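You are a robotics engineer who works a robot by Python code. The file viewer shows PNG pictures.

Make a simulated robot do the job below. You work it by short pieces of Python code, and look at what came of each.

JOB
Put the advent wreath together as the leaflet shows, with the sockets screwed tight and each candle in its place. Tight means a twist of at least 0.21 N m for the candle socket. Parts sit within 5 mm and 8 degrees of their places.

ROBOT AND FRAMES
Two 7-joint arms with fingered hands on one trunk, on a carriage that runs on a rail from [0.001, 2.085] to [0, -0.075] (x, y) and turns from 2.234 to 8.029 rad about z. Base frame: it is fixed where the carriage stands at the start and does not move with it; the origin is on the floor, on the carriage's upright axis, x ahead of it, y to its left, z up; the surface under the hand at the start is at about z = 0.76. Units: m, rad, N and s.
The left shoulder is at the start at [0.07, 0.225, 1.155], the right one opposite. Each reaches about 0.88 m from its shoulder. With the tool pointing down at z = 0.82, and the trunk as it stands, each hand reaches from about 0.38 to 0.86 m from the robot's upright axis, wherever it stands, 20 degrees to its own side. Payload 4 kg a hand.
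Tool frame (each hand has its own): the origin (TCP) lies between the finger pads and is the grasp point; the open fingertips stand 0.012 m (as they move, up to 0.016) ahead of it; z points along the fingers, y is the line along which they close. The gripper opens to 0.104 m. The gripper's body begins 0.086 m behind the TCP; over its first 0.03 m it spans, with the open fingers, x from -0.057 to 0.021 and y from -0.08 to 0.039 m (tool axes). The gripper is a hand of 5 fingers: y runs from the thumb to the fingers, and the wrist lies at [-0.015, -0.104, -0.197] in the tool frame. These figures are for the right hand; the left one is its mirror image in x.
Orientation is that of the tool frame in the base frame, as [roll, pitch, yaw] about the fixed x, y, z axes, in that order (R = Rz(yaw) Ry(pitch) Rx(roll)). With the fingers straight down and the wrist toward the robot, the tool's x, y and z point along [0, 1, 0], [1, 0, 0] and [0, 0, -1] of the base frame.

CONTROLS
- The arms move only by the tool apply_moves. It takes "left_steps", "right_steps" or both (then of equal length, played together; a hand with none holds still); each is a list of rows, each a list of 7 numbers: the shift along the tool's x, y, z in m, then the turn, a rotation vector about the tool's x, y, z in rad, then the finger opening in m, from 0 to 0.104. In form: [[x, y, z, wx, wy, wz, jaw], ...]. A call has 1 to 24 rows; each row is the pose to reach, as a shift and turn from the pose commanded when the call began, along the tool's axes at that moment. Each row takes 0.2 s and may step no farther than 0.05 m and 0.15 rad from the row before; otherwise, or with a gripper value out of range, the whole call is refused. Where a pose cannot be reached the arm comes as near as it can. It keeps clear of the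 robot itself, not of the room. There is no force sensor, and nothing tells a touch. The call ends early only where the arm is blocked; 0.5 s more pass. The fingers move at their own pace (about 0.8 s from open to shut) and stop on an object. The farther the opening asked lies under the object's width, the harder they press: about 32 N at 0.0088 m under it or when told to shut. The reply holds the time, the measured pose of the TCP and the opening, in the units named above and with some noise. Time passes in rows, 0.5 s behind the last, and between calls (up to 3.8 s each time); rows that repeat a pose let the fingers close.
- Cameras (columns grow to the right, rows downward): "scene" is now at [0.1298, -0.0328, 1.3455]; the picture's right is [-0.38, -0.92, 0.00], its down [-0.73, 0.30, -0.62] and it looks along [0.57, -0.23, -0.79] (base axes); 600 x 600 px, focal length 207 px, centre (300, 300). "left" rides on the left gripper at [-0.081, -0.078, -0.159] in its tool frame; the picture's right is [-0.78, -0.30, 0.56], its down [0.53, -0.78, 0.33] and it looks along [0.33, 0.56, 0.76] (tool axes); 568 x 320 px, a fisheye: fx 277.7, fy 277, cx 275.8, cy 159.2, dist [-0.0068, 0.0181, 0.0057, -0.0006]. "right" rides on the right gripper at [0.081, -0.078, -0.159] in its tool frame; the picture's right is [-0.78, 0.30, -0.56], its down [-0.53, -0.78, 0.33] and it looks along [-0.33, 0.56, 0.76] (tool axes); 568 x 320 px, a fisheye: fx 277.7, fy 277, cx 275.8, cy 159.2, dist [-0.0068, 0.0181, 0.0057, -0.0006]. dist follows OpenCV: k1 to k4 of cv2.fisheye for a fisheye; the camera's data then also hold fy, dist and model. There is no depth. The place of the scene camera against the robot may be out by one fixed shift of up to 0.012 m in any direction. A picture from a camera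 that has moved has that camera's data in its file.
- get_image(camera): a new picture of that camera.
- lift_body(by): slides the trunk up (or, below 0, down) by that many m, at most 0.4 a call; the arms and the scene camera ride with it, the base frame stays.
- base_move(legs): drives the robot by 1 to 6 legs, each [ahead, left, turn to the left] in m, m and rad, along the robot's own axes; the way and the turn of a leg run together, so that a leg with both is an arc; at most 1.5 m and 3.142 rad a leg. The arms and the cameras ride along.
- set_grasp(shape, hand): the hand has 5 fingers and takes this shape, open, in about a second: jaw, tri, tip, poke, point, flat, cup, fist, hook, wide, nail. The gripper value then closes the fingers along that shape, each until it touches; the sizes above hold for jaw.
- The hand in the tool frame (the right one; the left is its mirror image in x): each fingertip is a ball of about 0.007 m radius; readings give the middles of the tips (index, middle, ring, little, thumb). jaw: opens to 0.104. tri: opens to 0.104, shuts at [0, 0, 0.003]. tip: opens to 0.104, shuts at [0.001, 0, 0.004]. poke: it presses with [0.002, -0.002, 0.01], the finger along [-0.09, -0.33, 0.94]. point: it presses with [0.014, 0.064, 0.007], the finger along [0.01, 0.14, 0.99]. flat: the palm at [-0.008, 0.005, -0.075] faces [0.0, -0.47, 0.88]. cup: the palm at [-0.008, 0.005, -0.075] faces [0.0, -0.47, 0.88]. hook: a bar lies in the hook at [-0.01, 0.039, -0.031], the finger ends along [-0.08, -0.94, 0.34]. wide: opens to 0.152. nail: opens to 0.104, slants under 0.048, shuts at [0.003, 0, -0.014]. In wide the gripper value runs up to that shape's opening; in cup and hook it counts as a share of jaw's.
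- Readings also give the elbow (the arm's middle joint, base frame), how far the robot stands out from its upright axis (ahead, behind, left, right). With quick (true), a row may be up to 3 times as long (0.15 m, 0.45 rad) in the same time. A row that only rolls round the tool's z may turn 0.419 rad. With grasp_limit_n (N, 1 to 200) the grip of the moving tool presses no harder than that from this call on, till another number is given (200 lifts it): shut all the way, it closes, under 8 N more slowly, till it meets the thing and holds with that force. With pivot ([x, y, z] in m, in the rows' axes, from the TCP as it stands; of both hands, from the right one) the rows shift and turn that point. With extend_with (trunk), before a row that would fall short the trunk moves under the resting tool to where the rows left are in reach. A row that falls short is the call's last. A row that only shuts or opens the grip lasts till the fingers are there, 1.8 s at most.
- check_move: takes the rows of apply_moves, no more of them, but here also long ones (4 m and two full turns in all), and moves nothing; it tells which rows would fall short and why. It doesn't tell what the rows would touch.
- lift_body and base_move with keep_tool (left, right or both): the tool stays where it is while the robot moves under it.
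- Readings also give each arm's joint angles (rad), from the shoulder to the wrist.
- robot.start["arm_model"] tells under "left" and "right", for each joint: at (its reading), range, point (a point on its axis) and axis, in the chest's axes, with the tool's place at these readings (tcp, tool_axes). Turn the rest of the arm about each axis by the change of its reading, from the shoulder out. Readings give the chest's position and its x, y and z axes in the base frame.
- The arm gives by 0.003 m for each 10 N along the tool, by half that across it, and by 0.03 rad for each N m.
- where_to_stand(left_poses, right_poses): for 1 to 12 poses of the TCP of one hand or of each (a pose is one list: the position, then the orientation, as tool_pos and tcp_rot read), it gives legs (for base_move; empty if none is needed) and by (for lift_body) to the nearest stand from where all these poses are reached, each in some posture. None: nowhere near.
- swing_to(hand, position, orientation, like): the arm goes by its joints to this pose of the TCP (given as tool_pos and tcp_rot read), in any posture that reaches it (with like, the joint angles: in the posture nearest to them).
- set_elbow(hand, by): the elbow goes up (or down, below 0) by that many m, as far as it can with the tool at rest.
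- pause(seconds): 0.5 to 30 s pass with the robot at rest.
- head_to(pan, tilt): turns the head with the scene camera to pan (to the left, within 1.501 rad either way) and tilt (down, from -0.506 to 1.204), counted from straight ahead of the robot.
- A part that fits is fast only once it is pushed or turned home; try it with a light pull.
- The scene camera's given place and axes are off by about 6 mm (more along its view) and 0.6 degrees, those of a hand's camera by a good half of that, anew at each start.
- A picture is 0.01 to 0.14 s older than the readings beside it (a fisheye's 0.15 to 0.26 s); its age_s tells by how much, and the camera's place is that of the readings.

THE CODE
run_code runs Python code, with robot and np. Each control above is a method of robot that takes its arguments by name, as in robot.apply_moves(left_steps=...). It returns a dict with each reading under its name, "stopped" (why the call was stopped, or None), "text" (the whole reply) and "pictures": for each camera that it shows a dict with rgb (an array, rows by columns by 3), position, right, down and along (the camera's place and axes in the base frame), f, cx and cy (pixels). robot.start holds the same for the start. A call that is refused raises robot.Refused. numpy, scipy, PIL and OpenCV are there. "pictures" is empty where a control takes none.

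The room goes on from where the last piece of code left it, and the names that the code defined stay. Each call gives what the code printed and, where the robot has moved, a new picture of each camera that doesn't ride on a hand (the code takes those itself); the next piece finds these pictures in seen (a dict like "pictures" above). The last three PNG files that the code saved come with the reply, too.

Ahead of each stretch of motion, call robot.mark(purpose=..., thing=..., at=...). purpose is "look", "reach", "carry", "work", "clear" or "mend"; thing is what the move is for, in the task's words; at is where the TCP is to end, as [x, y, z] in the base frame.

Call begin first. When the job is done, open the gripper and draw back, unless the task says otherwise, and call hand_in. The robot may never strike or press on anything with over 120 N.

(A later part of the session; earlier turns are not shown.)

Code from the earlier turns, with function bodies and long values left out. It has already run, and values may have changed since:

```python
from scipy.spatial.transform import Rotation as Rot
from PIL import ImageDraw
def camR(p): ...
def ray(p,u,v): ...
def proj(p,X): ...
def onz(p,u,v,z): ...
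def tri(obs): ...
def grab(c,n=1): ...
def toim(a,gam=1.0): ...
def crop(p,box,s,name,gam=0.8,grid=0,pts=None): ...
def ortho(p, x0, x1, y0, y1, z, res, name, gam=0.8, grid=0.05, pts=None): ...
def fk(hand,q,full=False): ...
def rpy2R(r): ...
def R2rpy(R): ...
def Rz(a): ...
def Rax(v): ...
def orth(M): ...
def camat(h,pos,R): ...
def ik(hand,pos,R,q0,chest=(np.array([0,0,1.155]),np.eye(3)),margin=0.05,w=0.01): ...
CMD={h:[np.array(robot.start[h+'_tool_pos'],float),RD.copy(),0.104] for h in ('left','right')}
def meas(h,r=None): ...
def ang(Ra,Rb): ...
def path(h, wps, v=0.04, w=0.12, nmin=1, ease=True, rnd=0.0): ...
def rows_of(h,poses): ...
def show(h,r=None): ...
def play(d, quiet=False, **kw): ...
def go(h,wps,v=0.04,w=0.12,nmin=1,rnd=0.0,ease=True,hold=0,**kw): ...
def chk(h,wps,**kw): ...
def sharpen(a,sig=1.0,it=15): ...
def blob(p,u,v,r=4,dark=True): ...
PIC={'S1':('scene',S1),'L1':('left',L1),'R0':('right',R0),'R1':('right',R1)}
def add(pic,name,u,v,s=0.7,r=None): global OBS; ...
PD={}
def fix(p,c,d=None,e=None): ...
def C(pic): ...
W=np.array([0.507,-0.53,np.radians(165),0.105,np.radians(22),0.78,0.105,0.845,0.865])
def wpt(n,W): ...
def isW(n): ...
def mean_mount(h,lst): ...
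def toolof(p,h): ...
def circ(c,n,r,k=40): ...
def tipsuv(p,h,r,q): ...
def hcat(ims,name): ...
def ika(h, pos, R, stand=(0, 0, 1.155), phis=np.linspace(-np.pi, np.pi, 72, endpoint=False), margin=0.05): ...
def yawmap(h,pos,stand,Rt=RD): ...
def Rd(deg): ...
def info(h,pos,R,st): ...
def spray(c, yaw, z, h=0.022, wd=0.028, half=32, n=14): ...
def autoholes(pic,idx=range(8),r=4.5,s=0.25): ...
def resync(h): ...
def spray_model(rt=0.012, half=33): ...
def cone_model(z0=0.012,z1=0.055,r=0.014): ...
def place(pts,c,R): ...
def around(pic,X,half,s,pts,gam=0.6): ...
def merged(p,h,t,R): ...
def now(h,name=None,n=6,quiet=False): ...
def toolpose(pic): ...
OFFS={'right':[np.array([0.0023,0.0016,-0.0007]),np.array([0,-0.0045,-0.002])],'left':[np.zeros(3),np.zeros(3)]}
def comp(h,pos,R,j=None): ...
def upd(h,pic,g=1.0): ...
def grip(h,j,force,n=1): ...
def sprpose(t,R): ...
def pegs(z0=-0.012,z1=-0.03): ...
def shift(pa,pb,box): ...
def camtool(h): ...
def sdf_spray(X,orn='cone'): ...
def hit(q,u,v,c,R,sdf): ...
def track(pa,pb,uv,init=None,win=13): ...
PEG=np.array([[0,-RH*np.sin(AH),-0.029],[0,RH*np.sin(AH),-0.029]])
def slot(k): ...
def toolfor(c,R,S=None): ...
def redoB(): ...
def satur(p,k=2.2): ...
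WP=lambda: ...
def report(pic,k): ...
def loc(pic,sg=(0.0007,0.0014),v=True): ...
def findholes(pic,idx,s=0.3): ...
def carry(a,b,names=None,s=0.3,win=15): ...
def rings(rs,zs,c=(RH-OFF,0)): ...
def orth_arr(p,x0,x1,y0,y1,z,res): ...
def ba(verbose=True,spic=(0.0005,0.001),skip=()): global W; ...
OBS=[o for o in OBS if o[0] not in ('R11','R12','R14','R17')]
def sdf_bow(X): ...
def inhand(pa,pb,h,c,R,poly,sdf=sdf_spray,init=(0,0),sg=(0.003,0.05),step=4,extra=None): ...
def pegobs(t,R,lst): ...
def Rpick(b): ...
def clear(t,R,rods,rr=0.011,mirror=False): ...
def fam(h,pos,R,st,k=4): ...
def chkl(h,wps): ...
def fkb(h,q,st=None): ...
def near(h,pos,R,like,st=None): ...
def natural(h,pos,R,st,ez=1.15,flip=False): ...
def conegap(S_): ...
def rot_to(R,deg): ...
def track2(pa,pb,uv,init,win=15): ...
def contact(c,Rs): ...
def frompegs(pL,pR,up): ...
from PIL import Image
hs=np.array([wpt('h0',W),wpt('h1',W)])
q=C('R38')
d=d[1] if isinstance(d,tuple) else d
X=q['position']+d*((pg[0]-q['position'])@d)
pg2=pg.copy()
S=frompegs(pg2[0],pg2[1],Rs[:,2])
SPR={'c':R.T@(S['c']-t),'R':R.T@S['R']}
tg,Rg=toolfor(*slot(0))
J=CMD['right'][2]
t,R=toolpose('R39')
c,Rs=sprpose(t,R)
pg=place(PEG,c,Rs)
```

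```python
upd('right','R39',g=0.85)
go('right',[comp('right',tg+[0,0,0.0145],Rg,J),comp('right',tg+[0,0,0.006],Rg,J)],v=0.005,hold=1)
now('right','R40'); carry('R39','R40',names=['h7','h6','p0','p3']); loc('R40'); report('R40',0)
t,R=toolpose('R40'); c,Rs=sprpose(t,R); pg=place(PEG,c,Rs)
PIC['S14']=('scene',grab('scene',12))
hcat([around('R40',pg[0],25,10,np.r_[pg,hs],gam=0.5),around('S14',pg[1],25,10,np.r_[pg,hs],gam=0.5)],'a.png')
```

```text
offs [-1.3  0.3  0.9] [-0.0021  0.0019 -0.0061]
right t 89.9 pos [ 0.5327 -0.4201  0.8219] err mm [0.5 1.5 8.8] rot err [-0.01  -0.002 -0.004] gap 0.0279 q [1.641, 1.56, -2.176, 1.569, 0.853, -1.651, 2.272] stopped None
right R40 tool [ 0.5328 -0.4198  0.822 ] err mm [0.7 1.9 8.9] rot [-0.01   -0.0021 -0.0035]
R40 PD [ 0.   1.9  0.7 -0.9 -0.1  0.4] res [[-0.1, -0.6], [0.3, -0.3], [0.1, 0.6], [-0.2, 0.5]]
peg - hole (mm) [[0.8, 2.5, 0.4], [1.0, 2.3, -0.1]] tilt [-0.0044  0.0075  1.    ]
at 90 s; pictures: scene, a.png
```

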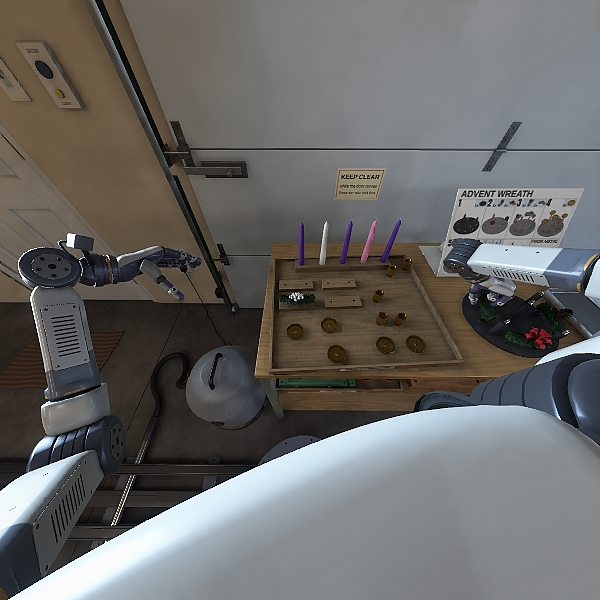

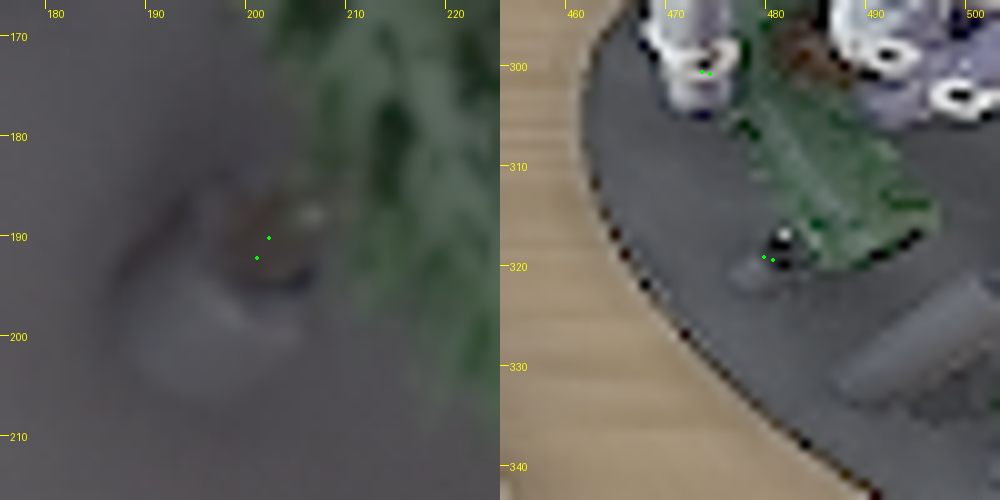

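```python
hcat([around('R39',hs[0],14,18,None,gam=0.45),around('R40',hs[0],14,18,None,gam=0.45)],'a.png')
hcat([around('S13',hs[1],14,18,None,gam=0.5),around('S14',hs[1],14,18,None,gam=0.5)],'b.png')
print([o for o in OBS if o[0] in('R39','R40')])
```

```text
[('R39', 'h7', np.float64(175.0), np.float64(112.05419158935547), 0.48999999999999994), ('R39', 'h6', np.float64(206.963134765625), np.float64(77.68054962158203), 0.48999999999999994), ('R39', 'p0', np.float64(216.81019592285156), np.float64(104.24208068847656), 0.48999999999999994), ('R39', 'p3', np.float64(264.6816101074219), np.float64(44.726104736328125), 0.48999999999999994), ('R39', 'h0', 199.56340657454297, 196.0435370354476, 0.3), ('R40', 'h7', np.float64(178.04257202148438), np.float64(108.87469482421875), 0.3429999999999999), ('R40', 'h6', np.float64(209.7754669189453), np.float64(75.972900390625), 0.3429999999999999), ('R40', 'p0', np.float64(220.8027801513672), np.float64(99.3577651977539), 0.3429999999999999), ('R40', 'p3', np.float64(266.71905517578125), np.float64(43.637516021728516), 0.3429999999999999)]
at 90 s; pictures: a.png, b.png
```

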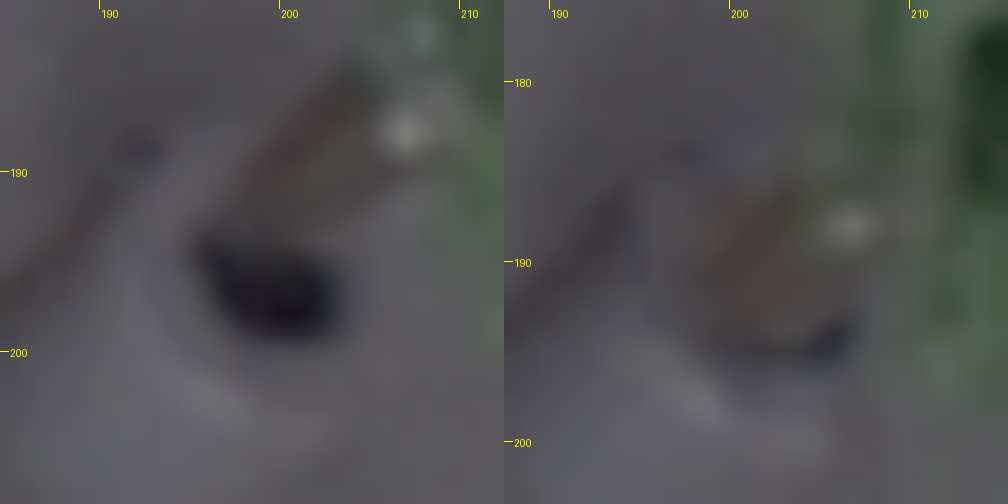

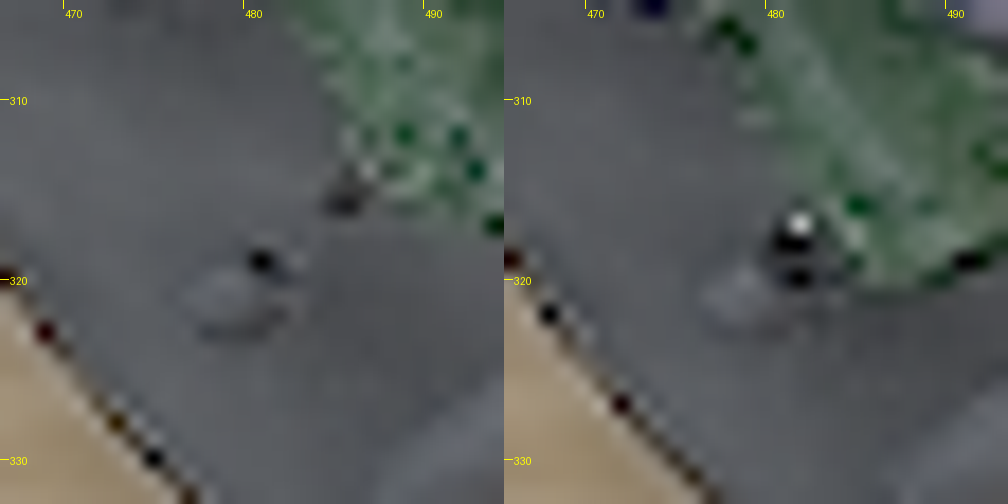

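```python
p,Rc,_=comp('right',tg+[-0.0003,-0.0011,0.0135],Rg,J)
go('right',[(p,Rc,J)],v=0.005,hold=1)
now('right','R41'); carry('R39','R41',names=['h7','h6','p0','p3']); loc('R41'); report('R41',0)
t,R=toolpose('R41'); c,Rs=sprpose(t,R); pg=place(PEG,c,Rs)
PIC['S15']=('scene',grab('scene',12))
hcat([around('R41',hs[0],14,18,np.r_[pg,hs],gam=0.45),around('S15',hs[1],14,18,np.r_[pg,hs],gam=0.5)],'a.png')
```

```text
right t 90.8 pos [ 0.5315 -0.421   0.8225] err mm [-0.4  1.7  1.9] rot err [-0.002  0.005 -0.002] gap 0.0276 q [1.644, 1.573, -2.166, 1.578, 0.852, -1.656, 2.257] stopped None
right R41 tool [ 0.5317 -0.4202  0.823 ] err mm [-0.1  2.5  2.3] rot [-0.0023  0.0038 -0.0024]
R41 PD [-0.3  1.3  0.5 -0.6 -0.3  0.7] res [[-0.1, -0.9], [0.2, -0.3], [-0.0, 0.8], [-0.1, 0.6]]
peg - hole (mm) [[0.2, 2.1, 1.2], [0.3, 1.8, 1.3]] tilt [ 0.0013 -0.      1.    ]
at 91 s; pictures: scene, a.png
```

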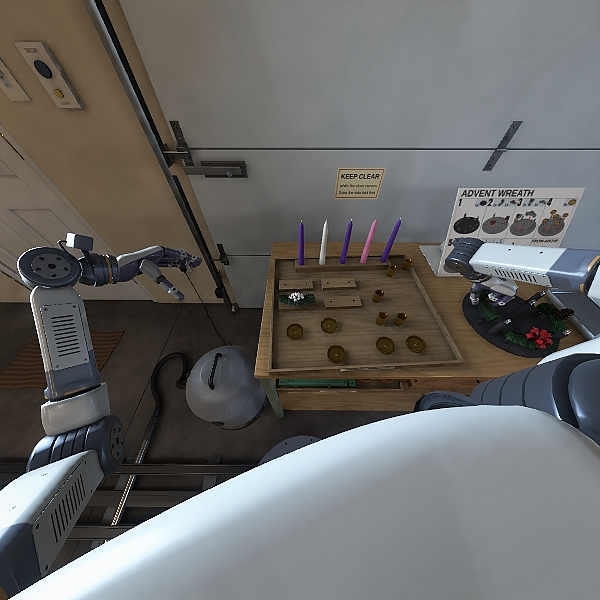

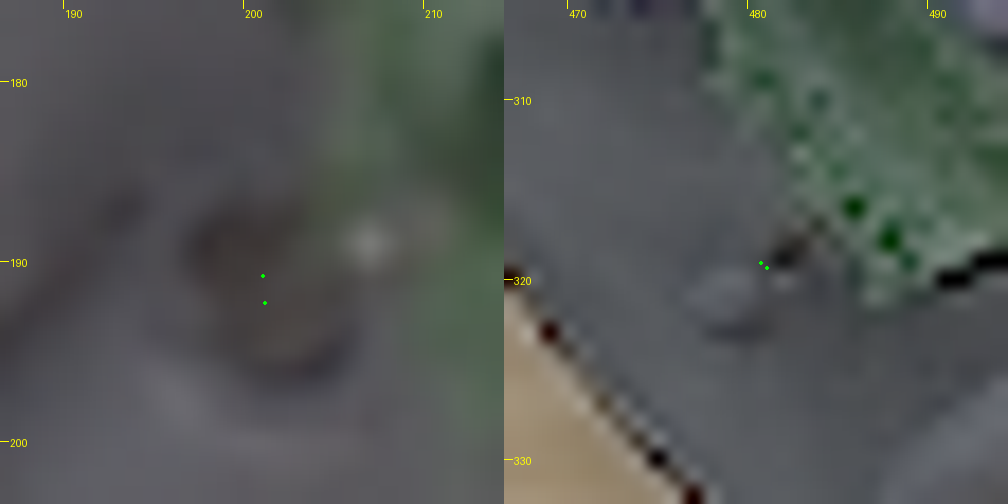

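```python
p,Rc,_=comp('right',tg+[-0.0003,-0.0019,0.009],Rg,J)
go('right',[(p,Rc,J)],v=0.003,hold=1)
now('right','R42'); carry('R39','R42',names=['h7','h6','p0','p3']); loc('R42'); report('R42',0)
t,R=toolpose('R42'); c,Rs=sprpose(t,R); pg=place(PEG,c,Rs)
PIC['S15']=('scene',grab('scene',12))
hcat([around('R42',hs[0],14,18,np.r_[pg,hs],gam=0.45),around('S15',hs[1],14,18,np.r_[pg,hs],gam=0.5)],'a.png')
```

```text
right t 91.5 pos [ 0.532  -0.4221  0.8212] err mm [0.1 1.4 5.1] rot err [-0.004 -0.    -0.002] gap 0.0275 q [1.637, 1.569, -2.168, 1.571, 0.853, -1.649, 2.264] stopped None
right R42 tool [ 0.5324 -0.4218  0.8211] err mm [0.5 1.8 5. ] rot [-0.0036  0.0003 -0.0027]
R42 PD [ 0.6  1.8  0.8 -0.8  0.6  0.8] res [[-0.1, -0.6], [0.4, -0.4], [0.0, 0.7], [-0.1, 0.6]]
peg - hole (mm) [[-0.3, 0.6, -0.3], [-0.1, 0.4, -0.4]] tilt [-0.0017  0.0017  1.    ]
at 92 s; pictures: scene, a.png
```

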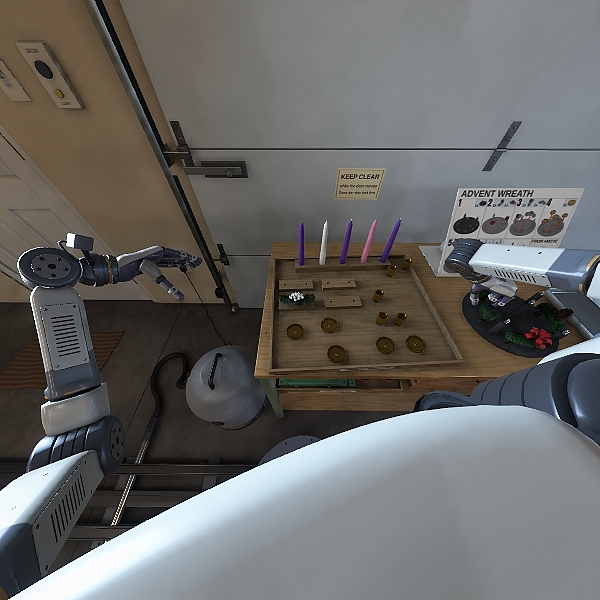

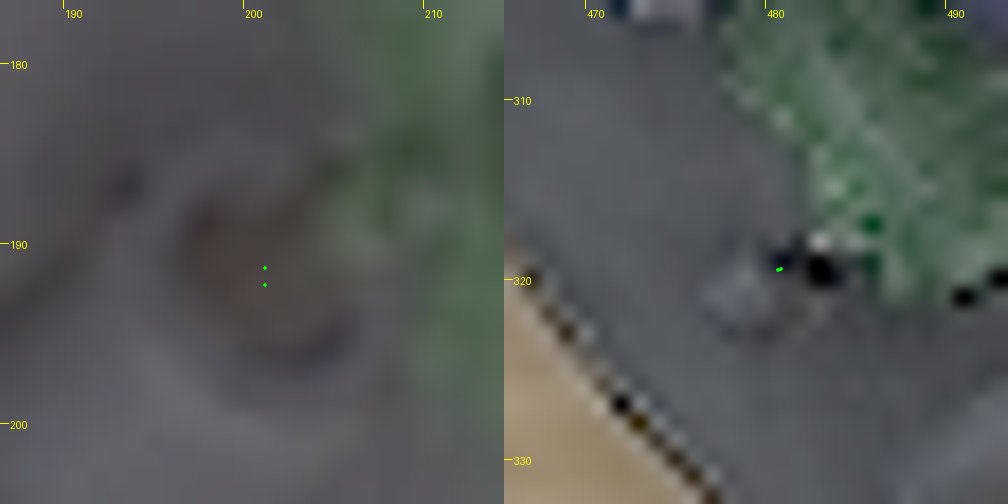

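```python
ims=[crop(PIC[k][1],(465,285,515,335),7,None,gam=0.55,grid=10) for k in ['S13','S14','S15']]; hcat(ims,'a.png')
ims=[crop(PIC[k][1],(180,130,300,260),4,None,gam=0.5,grid=20) for k in ['R39','R40','R42']]; hcat(ims,'b.png')
poly=[(200,152),(222,146),(245,160),(258,185),(275,215),(265,228),(240,222),(212,192)]
for k in ['R39','R40','R41','R42']:
    c2,R2=inhand(PIC['R38'][1],PIC[k][1],'right',SPR['c'],SPR['R'],poly,step=3)
    t,R=toolpose(k); print(k,((place(PEG,t+R@c2,R@R2)-hs)*1000).round(1).tolist())
```

```text
n 221 rms px 0.23 dt mm [ 0.1 -0.  -0.1] drot deg [-0.3  0.1  0.6] sd [0.3 0.4 0.6] [1.  0.9 0.5] extra []
R39 [[0.2, -2.4, 2.6], [0.6, -1.4, 2.3]]
n 203 rms px 0.26 dt mm [-0.   0.4 -1.4] drot deg [-0.2 -0.9 -0.5] sd [0.3 0.4 0.7] [1.1 1.  0.5] extra []
R40 [[0.4, 2.7, 1.2], [0.4, 2.1, 2.1]]
n 224 rms px 0.29 dt mm [-0.2  0.7 -0.5] drot deg [-0.2 -0.2 -1.7] sd [0.3 0.4 0.7] [1.  0.9 0.5] extra []
R41 [[-0.1, 2.5, 1.5], [-0.4, 0.2, 2.4]]
n 167 rms px 0.24 dt mm [-0.7  0.8 -1.1] drot deg [-0.8  0.6 -2.7] sd [0.4 0.4 0.8] [1.5 1.1 0.6] extra []
R42 [[-0.6, 1.7, 1.0], [-1.3, -2.1, 1.0]]
at 92 s; pictures: a.png, b.png
```

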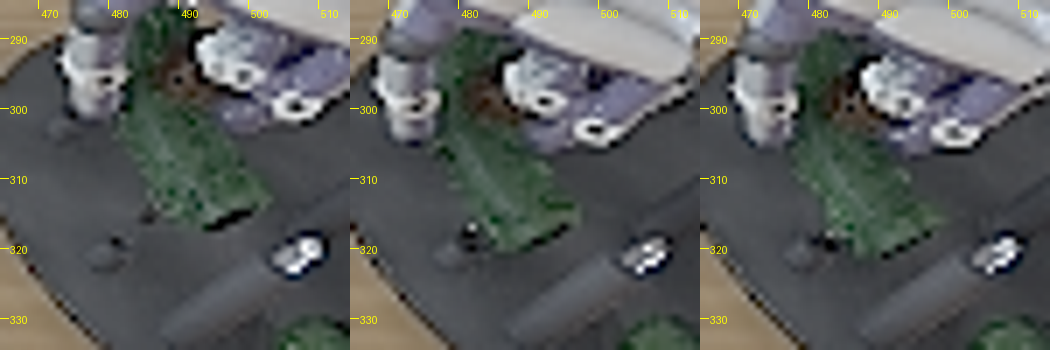

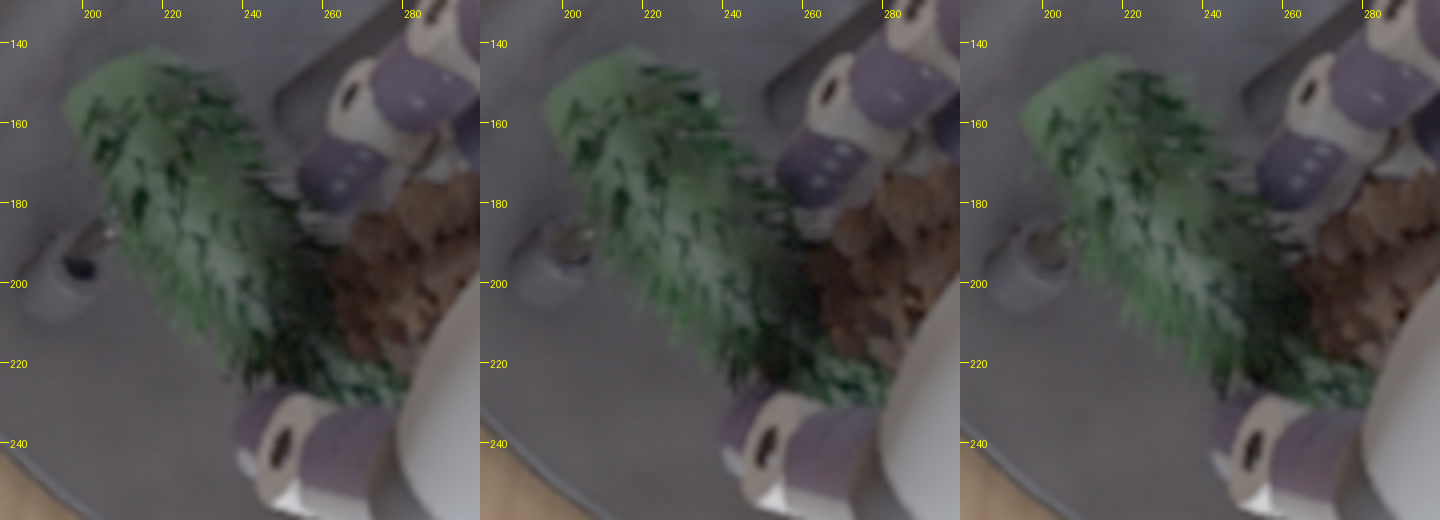

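```python
robot.mark(purpose='mend',thing='left cone spray',at=[0.531,-0.421,0.808])
SPR0=SPR
SPR={'c':c2+[0,0,0.0005],'R':R2}
def tgt(e0,e1):
    S=frompegs(hs[0]+np.array(e0)/1000,hs[1]+np.array(e1)/1000,[0,0,1]); return toolfor(S['c'],S['R'])
print(tgt([0,0,-13],[0,0,-13])[0],toolfor(*slot(0))[0])
OFFS['right'][0]=np.array([-0.001,0.0015,0.0012]); OFFS['right'][1]=np.array([-0.002,0.002,-0.003])
t1,R1=tgt([0.5,0.6,4.5],[0.3,0.3,4.5])
go('right',[(CMD['right'][0]+[0,0,0.007],CMD['right'][1],J),comp('right',t1,R1,J)],v=0.01,hold=1)
def chkspray(k,ref='R38',S0=None):
    global SPR
    S0=S0 or SPR0
    now('right',k); carry('R39',k,names=['h7','h6','p0','p3']); loc(k)
    c2,R2=inhand(PIC[ref][1],PIC[k][1],'right',S0['c'],S0['R'],poly,step=3)
    SPR={'c':c2,'R':R2}; report(k,0)
    t,R=toolpose(k); pg=place(PEG,t+R@c2,R@R2)
    PIC['S15']=('scene',grab('scene',12))
    hcat([around(k,hs[0],14,18,np.r_[pg,hs],gam=0.45),around('S15',hs[1],14,18,np.r_[pg,hs],gam=0.5)],'a.png')
chkspray('R43')
```

```text
[ 0.5318 -0.4212  0.8067] [ 0.5318 -0.4212  0.8072]
right t 92.3 pos [ 0.5337 -0.4203  0.8251] err mm [0.6 1.9 2.1] rot err [-0.005 -0.003 -0.002] gap 0.0274 q [1.642, 1.564, -2.152, 1.557, 0.883, -1.672, 2.276] stopped None
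right R43 tool [ 0.5331 -0.4198  0.8251] err mm [-0.   2.4  2. ] rot [-0.0038 -0.0031 -0.0011]
R43 PD [-0.6  1.9  0.   0.8 -2.7 -1.5] res [[0.1, 0.0], [-0.5, -0.6], [0.6, 1.8], [-2.1, -0.4]]
n 178 rms px 0.28 dt mm [-0.4  0.4 -1.5] drot deg [-0.5  0.2 -2.8] sd [0.3 0.4 0.7] [1.2 1.  0.5] extra []
peg - hole (mm) [[1.9, 3.7, 4.4], [1.9, 3.0, 4.5]] tilt [-0.0001 -0.0069  1.    ]
at 92 s; pictures: scene, a.png
```

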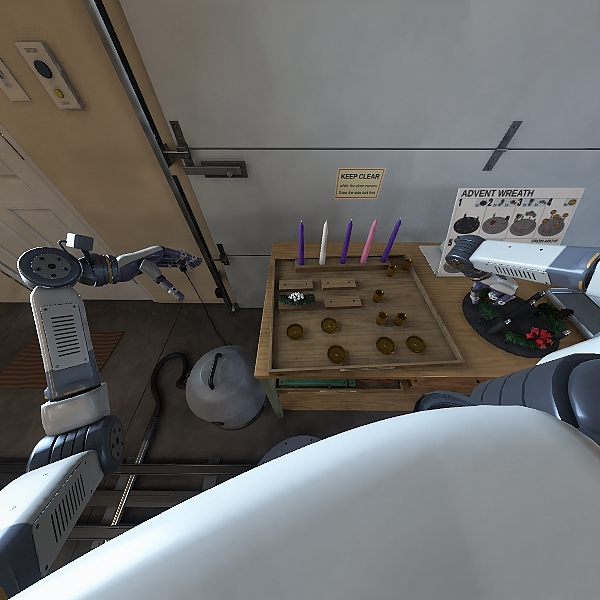

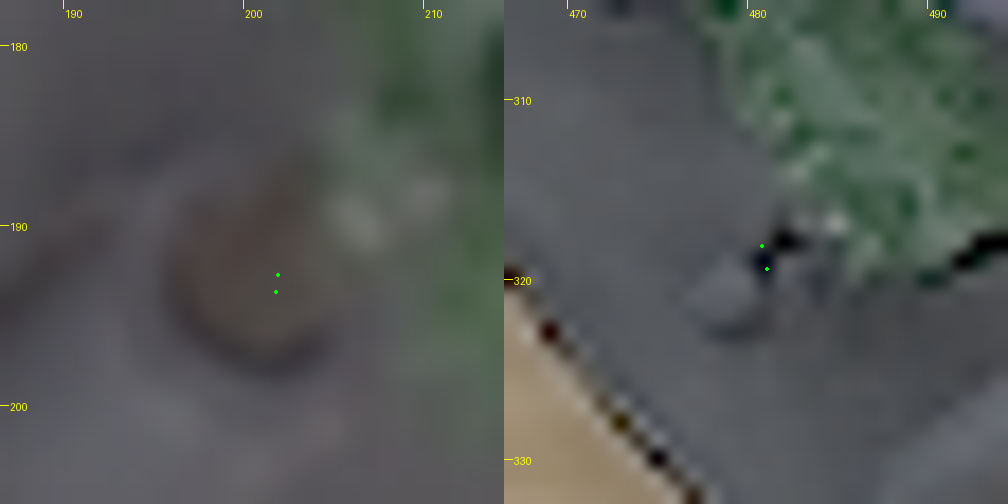

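```python
PIC['S15']=('scene',grab('scene',30))
ims=[crop(PIC[k][1],(472,305,504,329),15,None,gam=0.55,grid=5) for k in ['S13','S14','S15']]; hcat(ims,'a.png')
now('right','R44',n=16)
print([o for o in OBS if o[0]=='R43'])
ims=[crop(PIC[k][1],(160,35,290,135),5,None,gam=0.5,grid=10,pts=proj(C(k),np.array([wpt(n,W) for n in ['h7','h6','p0','p3']]))) for k in ['R39','R43']]; hcat(ims,'b.png')
```

```text
right R44 tool [ 0.5331 -0.4198  0.8251] err mm [-0.   2.4  2. ] rot [-0.0038 -0.0031 -0.0011]
[('R43', 'h7', np.float64(174.7698516845703), np.float64(110.140869140625), 0.3429999999999999), ('R43', 'h6', np.float64(206.6798095703125), np.float64(75.04634094238281), 0.3429999999999999), ('R43', 'p0', np.float64(217.28164672851562), np.float64(102.3515625), 0.3429999999999999), ('R43', 'p3', np.float64(264.5003967285156), np.float64(41.646305084228516), 0.3429999999999999)]
at 92 s; pictures: a.png, b.png
```

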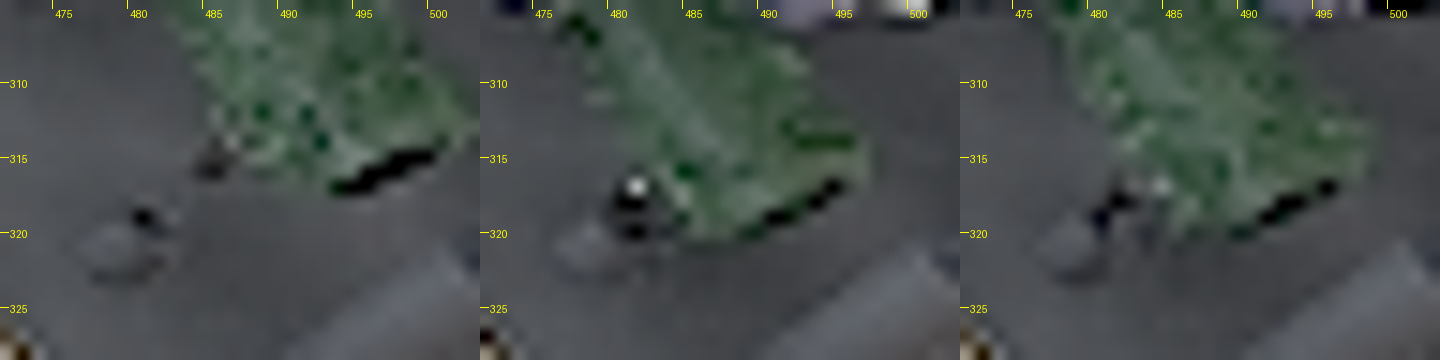

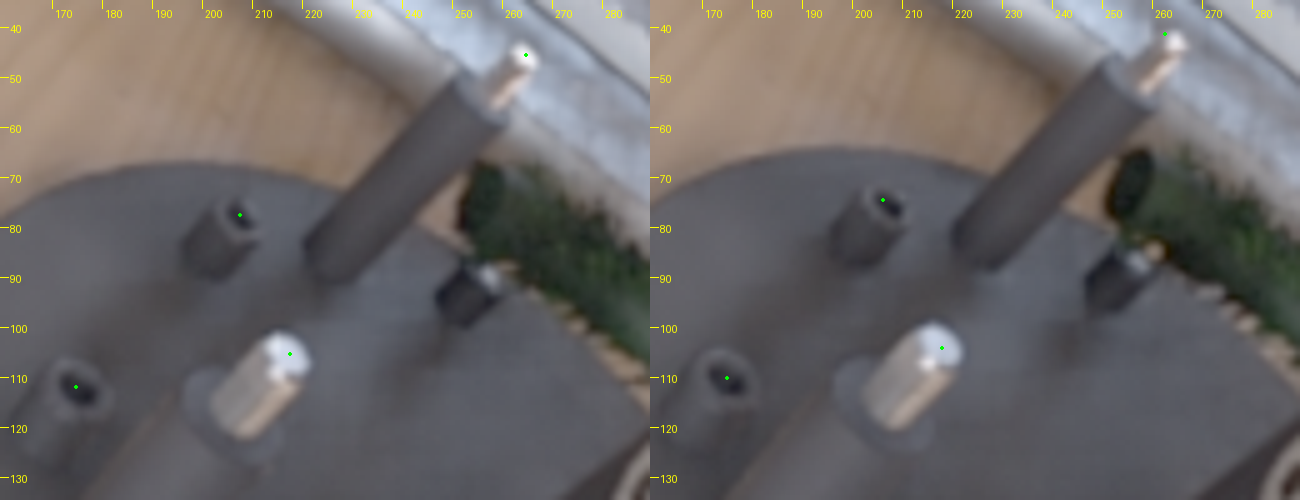

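```python
def lat(pic,hole_uv,peg_uv,z,X0):
    q=C(pic); a=onz(q,*hole_uv,X0[2]); b=onz(q,*peg_uv,X0[2]+z); return (b-a)*1000
e0=lat('R44',(200.0,194.4),(200.7,193.6),0.0042,hs[0]); e1=lat('S15',(481.0,319.0),(482.35,318.2),0.0042,hs[1]); print(e0,e1)
# rigid: same offset along the peg line
u=(hs[0]-hs[1]); u/=np.linalg.norm(u); n=np.cross([0,0,1],u)
al=0.75*e0@u+0.25*e1@u
P0=hs[0]+(al*u+(e0@n)*n+[0,0,4.2])/1000; P1=hs[1]+(al*u+(e1@n)*n+[0,0,4.2])/1000; print((P0-hs[0])*1000,(P1-hs[1])*1000)
PD.pop('R44',None); t,R=toolpose('R44'); up=(R@SPR['R'])[:,2]
S=frompegs(P0,P1,up); SPR={'c':R.T@(S['c']-t),'R':R.T@S['R']}; report('R44',0)
upd('right','R44'); OFFS['right'][0][2]=0.001
t1,R1=tgt([0,0,0.8],[0,0,4.5]); print(t1-t,Rot.from_matrix(R1@R.T).as_rotvec())
```

```text
[1.381  1.8178 4.2   ] [ 0.2992 -1.5192  4.2   ]
[1.3189 1.833  4.2   ] [ 0.4856 -1.5649  4.2   ]
peg - hole (mm) [[1.2, 1.9, 4.2], [0.6, -1.6, 4.2]] tilt [-0.001  -0.0052  1.    ]
offs [-0.   2.4  2. ] [-0.0038 -0.0031 -0.0011]
[ 0.0012 -0.0006 -0.0018] [ 0.0052  0.0482 -0.0455]
at 92 s; pictures: none, as the robot has not moved
```

```python
t1,R1=tgt([0,0,1.0],[0,0,4.7])
go('right',[comp('right',t1,R1,J)],v=0.005,w=0.03,hold=1)
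def look2(k,ks):
    now('right',k,n=12); report(k,0); PIC[ks]=('scene',grab('scene',24))
    t,R=toolpose(k); pg=place(PEG,t+R@SPR['c'],R@SPR['R'])
    hcat([crop(PIC[k][1],(186,178,216,206),17,None,gam=0.45,grid=5,pts=proj(C(k),np.r_[pg,hs])),crop(PIC[ks][1],(472,305,504,333),17,None,gam=0.55,grid=5,pts=proj(C(ks),np.r_[pg,hs]))],'a.png')
look2('R45','S16')
```

```text
right t 93.1 pos [ 0.5348 -0.4209  0.8235] err mm [0.5 1.9 1.1] rot err [ 0.     0.003 -0.001] gap 0.0275 q [1.63, 1.513, -2.154, 1.478, 0.956, -1.696, 2.246] stopped None
right R45 tool [ 0.5343 -0.421   0.8237] err mm [-0.1  1.8  1.3] rot [ 0.0005  0.004  -0.0009]
peg - hole (mm) [[-0.5, -0.4, 1.0], [-0.2, -0.5, 5.3]] tilt [ 0.0539 -0.0157  0.9984]
at 93 s; pictures: scene, a.png
```

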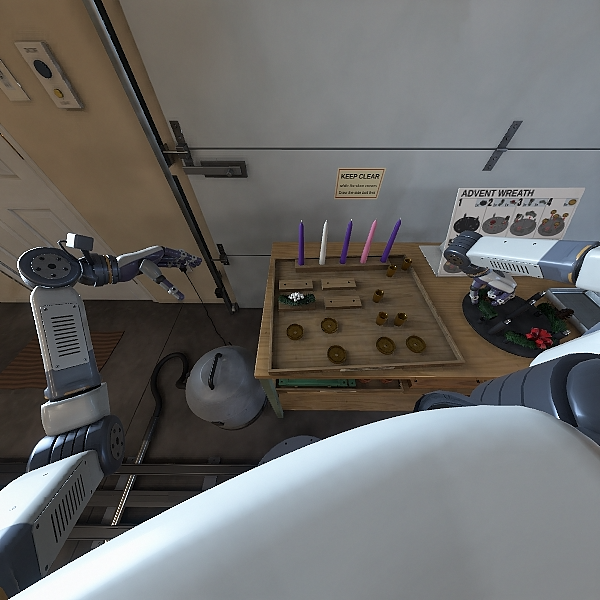

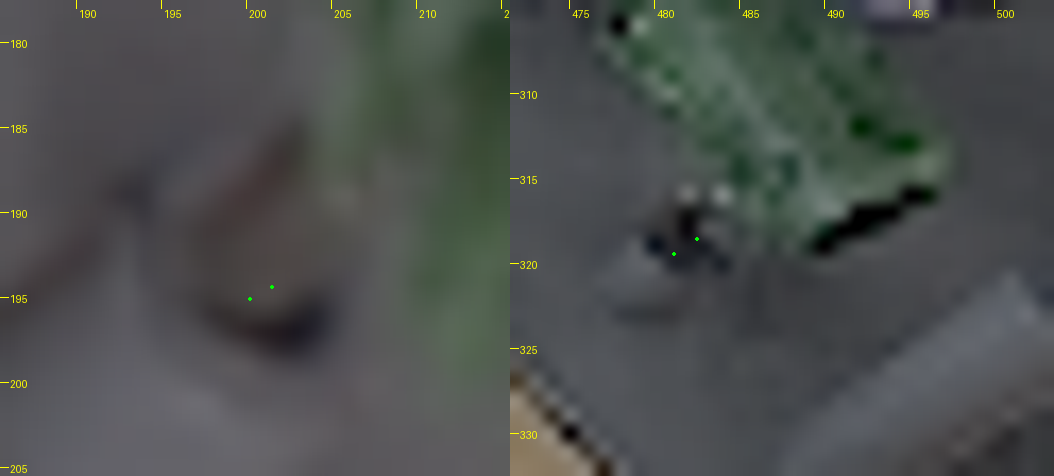

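```python
print(lat('R45',(200.8,195.0),(200.3,192.9),0.001,hs[0]))
c3,R3=inhand(PIC['R44'][1],PIC['R45'][1],'right',SPR['c'],SPR['R'],poly,step=3)
print(proj(camtool('right'),place(PEG,c3,R3)),proj(camtool('right'),place(PEG,SPR['c'],SPR['R'])))
def enh(p,box,s,pts=None):
    a=p['rgb'][box[1]:box[3],box[0]:box[2]].astype(float); lo,hi=np.percentile(a,0.5),np.percentile(a,90)
    g=a.mean(2,keepdims=True); a=g+(a-g)*2.5
    im=Image.fromarray((np.clip((a-lo)/(hi-lo),0,1)*255).astype(np.uint8)).resize(((box[2]-box[0])*s,(box[3]-box[1])*s),Image.BICUBIC)
    d=ImageDraw.Draw(im)
    for x in range((box[0]//5+1)*5,box[2],5):
        X=(x-box[0]+0.5)*s; d.line([X,0,X,8],fill=(255,255,0)); d.text((X+2,8),str(x),fill=(255,255,0))
    for y in range((box[1]//5+1)*5,box[3],5):
        Y=(y-box[1]+0.5)*s; d.line([0,Y,8,Y],fill=(255,255,0)); d.text((10,Y-4),str(y),fill=(255,255,0))
    return im
hcat([enh(PIC[k][1],(190,181,212,205),16) for k in ['R38','R39','R44','R45']],'a.png')
```

```text
[ 1.1943 -0.9683  1.    ]
n 170 rms px 0.24 dt mm [ 0.9 -0.3  0.4] drot deg [1.2 0.7 0.3] sd [0.4 0.4 0.7] [1.3 0.9 0.5] extra []
[[199.8705 194.2211]
 [273.3049 239.1701]] [[201.4717 194.3769]
 [275.2581 238.5662]]
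at 93 s; pictures: a.png
```

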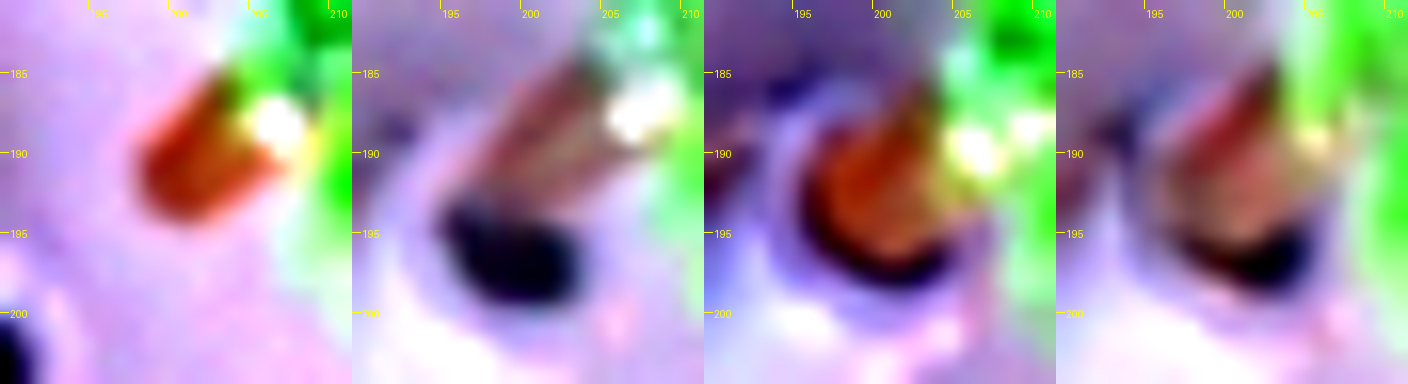

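```python
print(lat('R45',(201.1,195.2),(199.2,192.9),0.0,hs[0]))
p,Rc,_=CMD['right']
go('right',[(p+[-0.0019,0.0009,0.0],Rc,J)],v=0.001,hold=1)
def look3(k,prev):
    now('right',k,n=12); report(k,0)
    c3,R3=inhand(PIC['R44'][1],PIC[k][1],'right',SPR['c'],SPR['R'],poly,step=3)
    print(proj(camtool('right'),place(PEG,c3,R3))[0])
    PIC['S17']=('scene',grab('scene',16))
    hcat([enh(PIC[x][1],(190,181,212,205),16) for x in [prev,k]]+[crop(PIC['S17'][1],(472,305,500,329),16,None,gam=0.55,grid=5)],'a.png')
look3('R46','R45')
```

```text
[ 1.9016 -1.2906  0.    ]
right t 94.0 pos [ 0.5332 -0.4199  0.8234] err mm [0.8 2.  1. ] rot err [-0.     0.001  0.001] gap 0.0275 q [1.63, 1.518, -2.152, 1.489, 0.951, -1.7, 2.251] stopped None
right R46 tool [ 0.5324 -0.4195  0.8232] err mm [-0.   2.4  0.8] rot [-0.0005  0.0007 -0.0005]
peg - hole (mm) [[-2.2, 1.1, 0.7], [-1.9, 1.0, 4.7]] tilt [ 0.0505 -0.0148  0.9986]
n 151 rms px 0.27 dt mm [ 0.9 -0.2  0.8] drot deg [1.5 0.9 0.2] sd [0.4 0.4 0.8] [1.3 1.  0.6] extra []
[199.6751 194.2749]
at 94 s; pictures: scene, a.png
```

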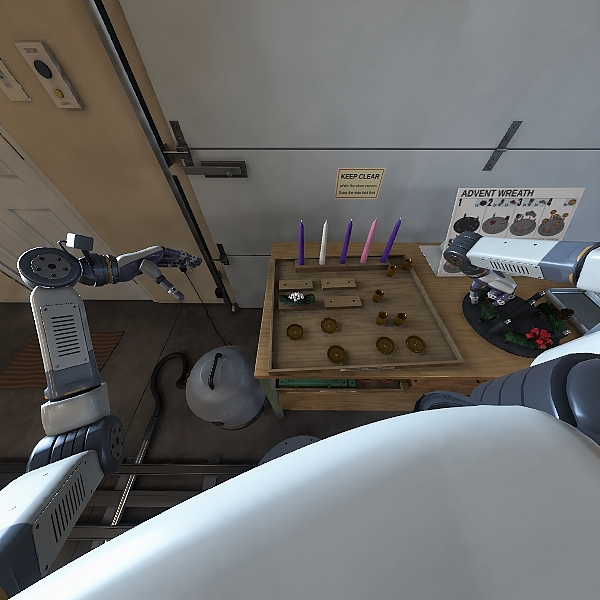

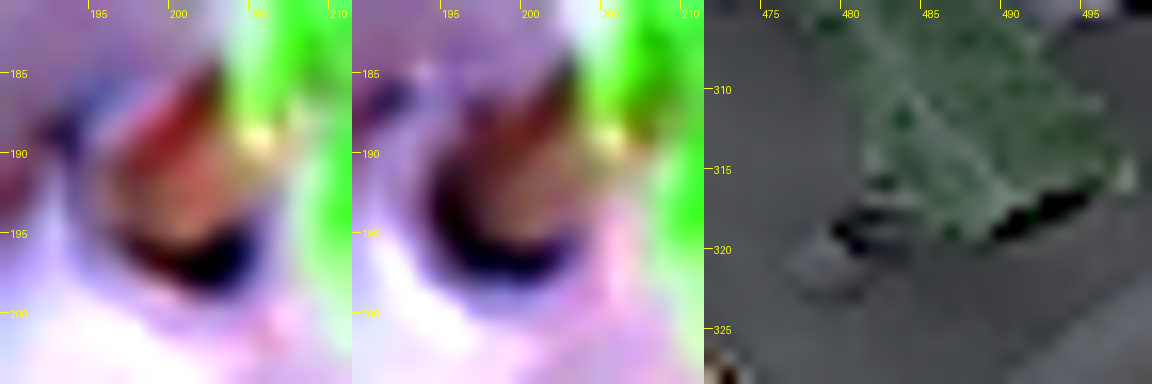

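```python
p,Rc,_=CMD['right']
go('right',[(p+[0.0,0.0002,-0.0035],Rc,J)],v=0.002,hold=1)
look3('R47','R46')
```

```text
right t 94.7 pos [ 0.5321 -0.42    0.8206] err mm [-0.3  1.7  1.7] rot err [-0.002  0.001 -0.001] gap 0.0276 q [1.621, 1.511, -2.155, 1.484, 0.956, -1.689, 2.257] stopped None
right R47 tool [ 0.5318 -0.4196  0.8202] err mm [-0.7  2.2  1.2] rot [-0.0011  0.0013 -0.0012]
peg - hole (mm) [[-2.8, 1.0, -2.4], [-2.6, 0.9, 1.6]] tilt [ 0.0512 -0.0142  0.9986]
n 177 rms px 0.32 dt mm [1.3 0.2 1.1] drot deg [0.1 1.  0.9] sd [0.4 0.5 0.8] [1.3 1.1 0.6] extra []
[199.6976 192.4028]
at 95 s; pictures: scene, a.png
```

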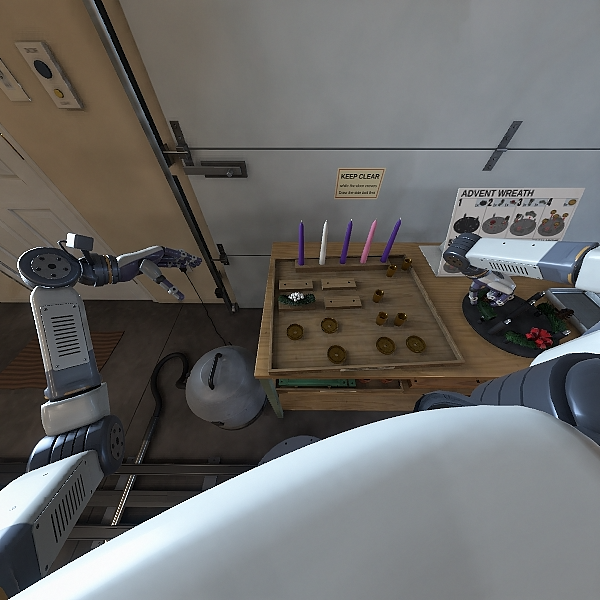

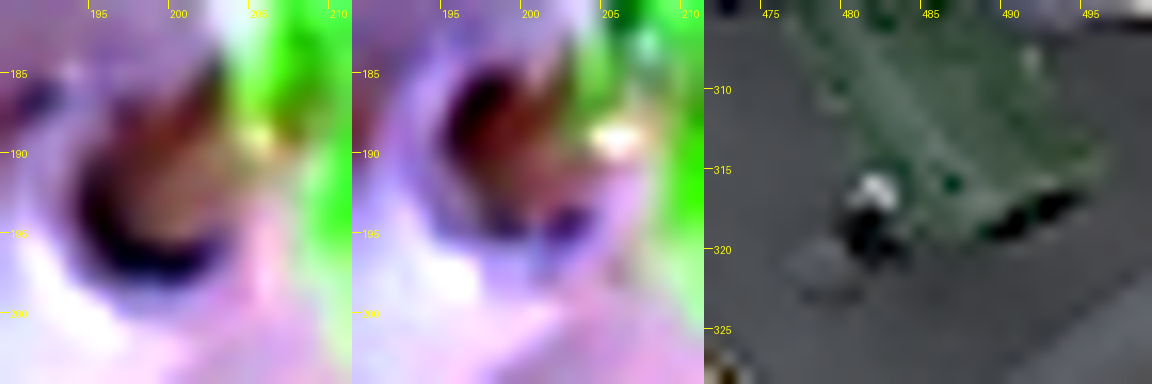

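```python
now('right','R47',n=30)
hcat([crop(PIC[k][1],(182,176,218,212),14,None,gam=0.45,grid=5) for k in ['R44','R46','R47']],'a.png')
for a,b in [('R44','R45'),('R45','R46'),('R46','R47')]:
    X=np.array([wpt(n,W) for n in ['h7','h6','p0','p3']]); PD.pop(a,None);PD.pop(b,None)
    uv=proj(C(a),X); init=proj(C(b),X); o,ok,er=track(PIC[a][1],PIC[b][1],uv,init,15); print(a,b,(o-init).round(1).tolist())
```

```text
right R47 tool [ 0.5318 -0.4196  0.8202] err mm [-0.7  2.2  1.2] rot [-0.0011  0.0013 -0.0012]
R44 R45 [[-0.2, 1.8], [-0.7, 1.0], [-1.5, 1.5], [-2.2, -0.3]]
R45 R46 [[-1.4, 0.5], [-1.9, -0.5], [-0.0, 1.5], [-1.3, -0.2]]
R46 R47 [[0.4, -0.1], [0.1, -0.0], [-0.2, -0.1], [-0.5, -0.0]]
at 95 s; pictures: a.png
```

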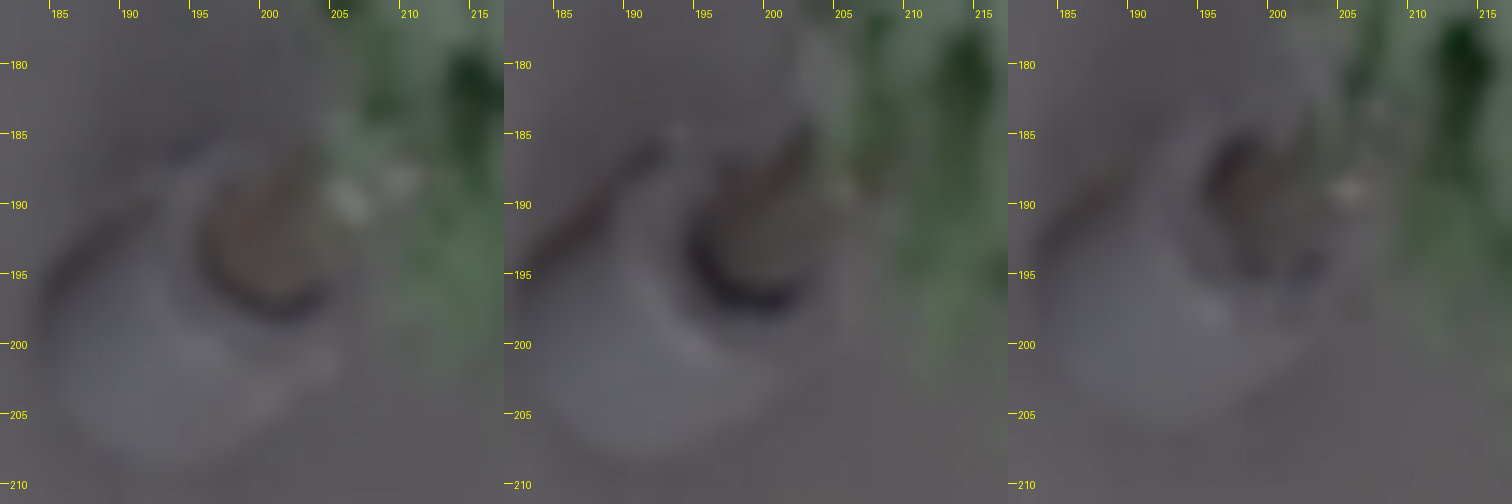

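```python
def about(P,rv,d=(0,0,0),h='right'):
    p,Rc,j=CMD[h]; Q=Rax(np.array(rv,float)); Pc=P-OFFS[h][0]
    return (Pc+Q@(p-Pc)+np.array(d),Q@Rc,j)
n=np.cross([0,0,1],u)
go('right',[about(hs[0],-0.025*n,(0,0,-0.0022))],v=0.002,w=0.02,hold=1)
look3('R48','R47')
```

```text
right t 95.4 pos [ 0.5336 -0.4204  0.8202] err mm [2.1 1.1 4.3] rot err [0.001 0.001 0.003] gap 0.0277 q [1.616, 1.52, -2.154, 1.499, 0.941, -1.677, 2.283] stopped None
right R48 tool [ 0.5328 -0.4195  0.8202] err mm [1.3 2.  4.3] rot [0.0009 0.0016 0.0025]
peg - hole (mm) [[-0.8, 1.0, -1.6], [-0.7, 0.7, 0.6]] tilt [ 0.0272 -0.0102  0.9996]
n 152 rms px 0.34 dt mm [ 1.1 -0.   1. ] drot deg [ 0.7 -2.   1.2] sd [0.4 0.5 0.8] [1.4 1.1 0.6] extra []
[200.3641 194.2216]
at 95 s; pictures: scene, a.png
```

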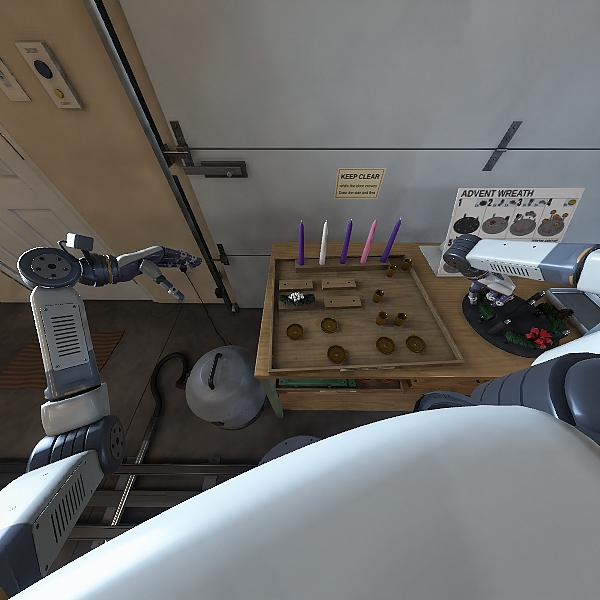

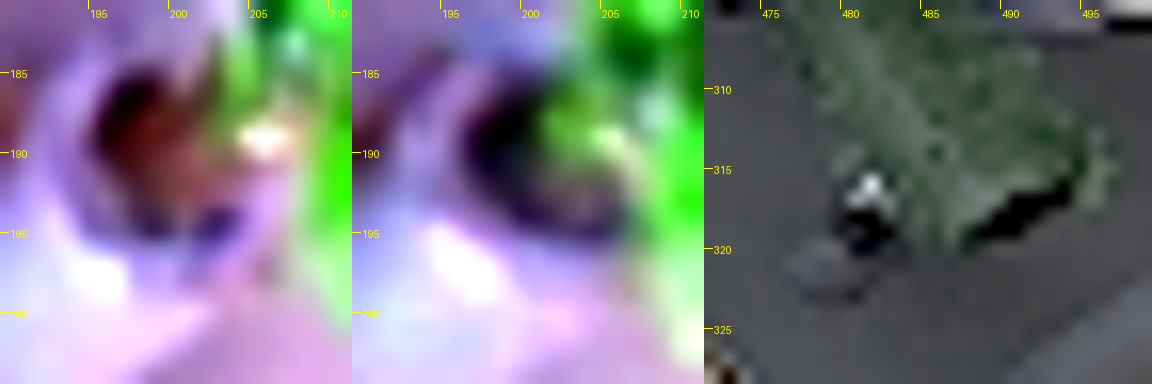

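```python
P=hs[0]
ps=[about(P,[0,0,0.008],(0,0,0.0016))]+[about(P,[0,0,a],(0,-0.0005,0.0015)) for a in (0.02,0.031,0.041,0.05,0.056)]+[about(P,[0,0,0.056],(0,-0.0005,-0.001))]*2
play({'right':ps})
look3('R49','R48')
```

```text
right t 97.1 pos [ 0.532  -0.4209  0.8196] err mm [1.3 2.9 4.7] rot err [ 0.002 -0.004 -0.002] gap 0.0277 q [1.614, 1.546, -2.149, 1.534, 0.899, -1.658, 2.26] stopped None
right R49 tool [ 0.5316 -0.4209  0.8199] err mm [0.9 3.  5. ] rot [ 0.0014 -0.0033 -0.0024]
peg - hole (mm) [[-1.1, 1.2, -1.8], [-1.8, -2.9, 0.1]] tilt [ 0.0228 -0.0093  0.9997]
n 162 rms px 0.32 dt mm [1.3 0.4 2. ] drot deg [ 0.8 -2.8  2. ] sd [0.4 0.5 0.9] [1.6 1.3 0.7] extra []
[200.3201 193.7849]
at 97 s; pictures: scene, a.png
```

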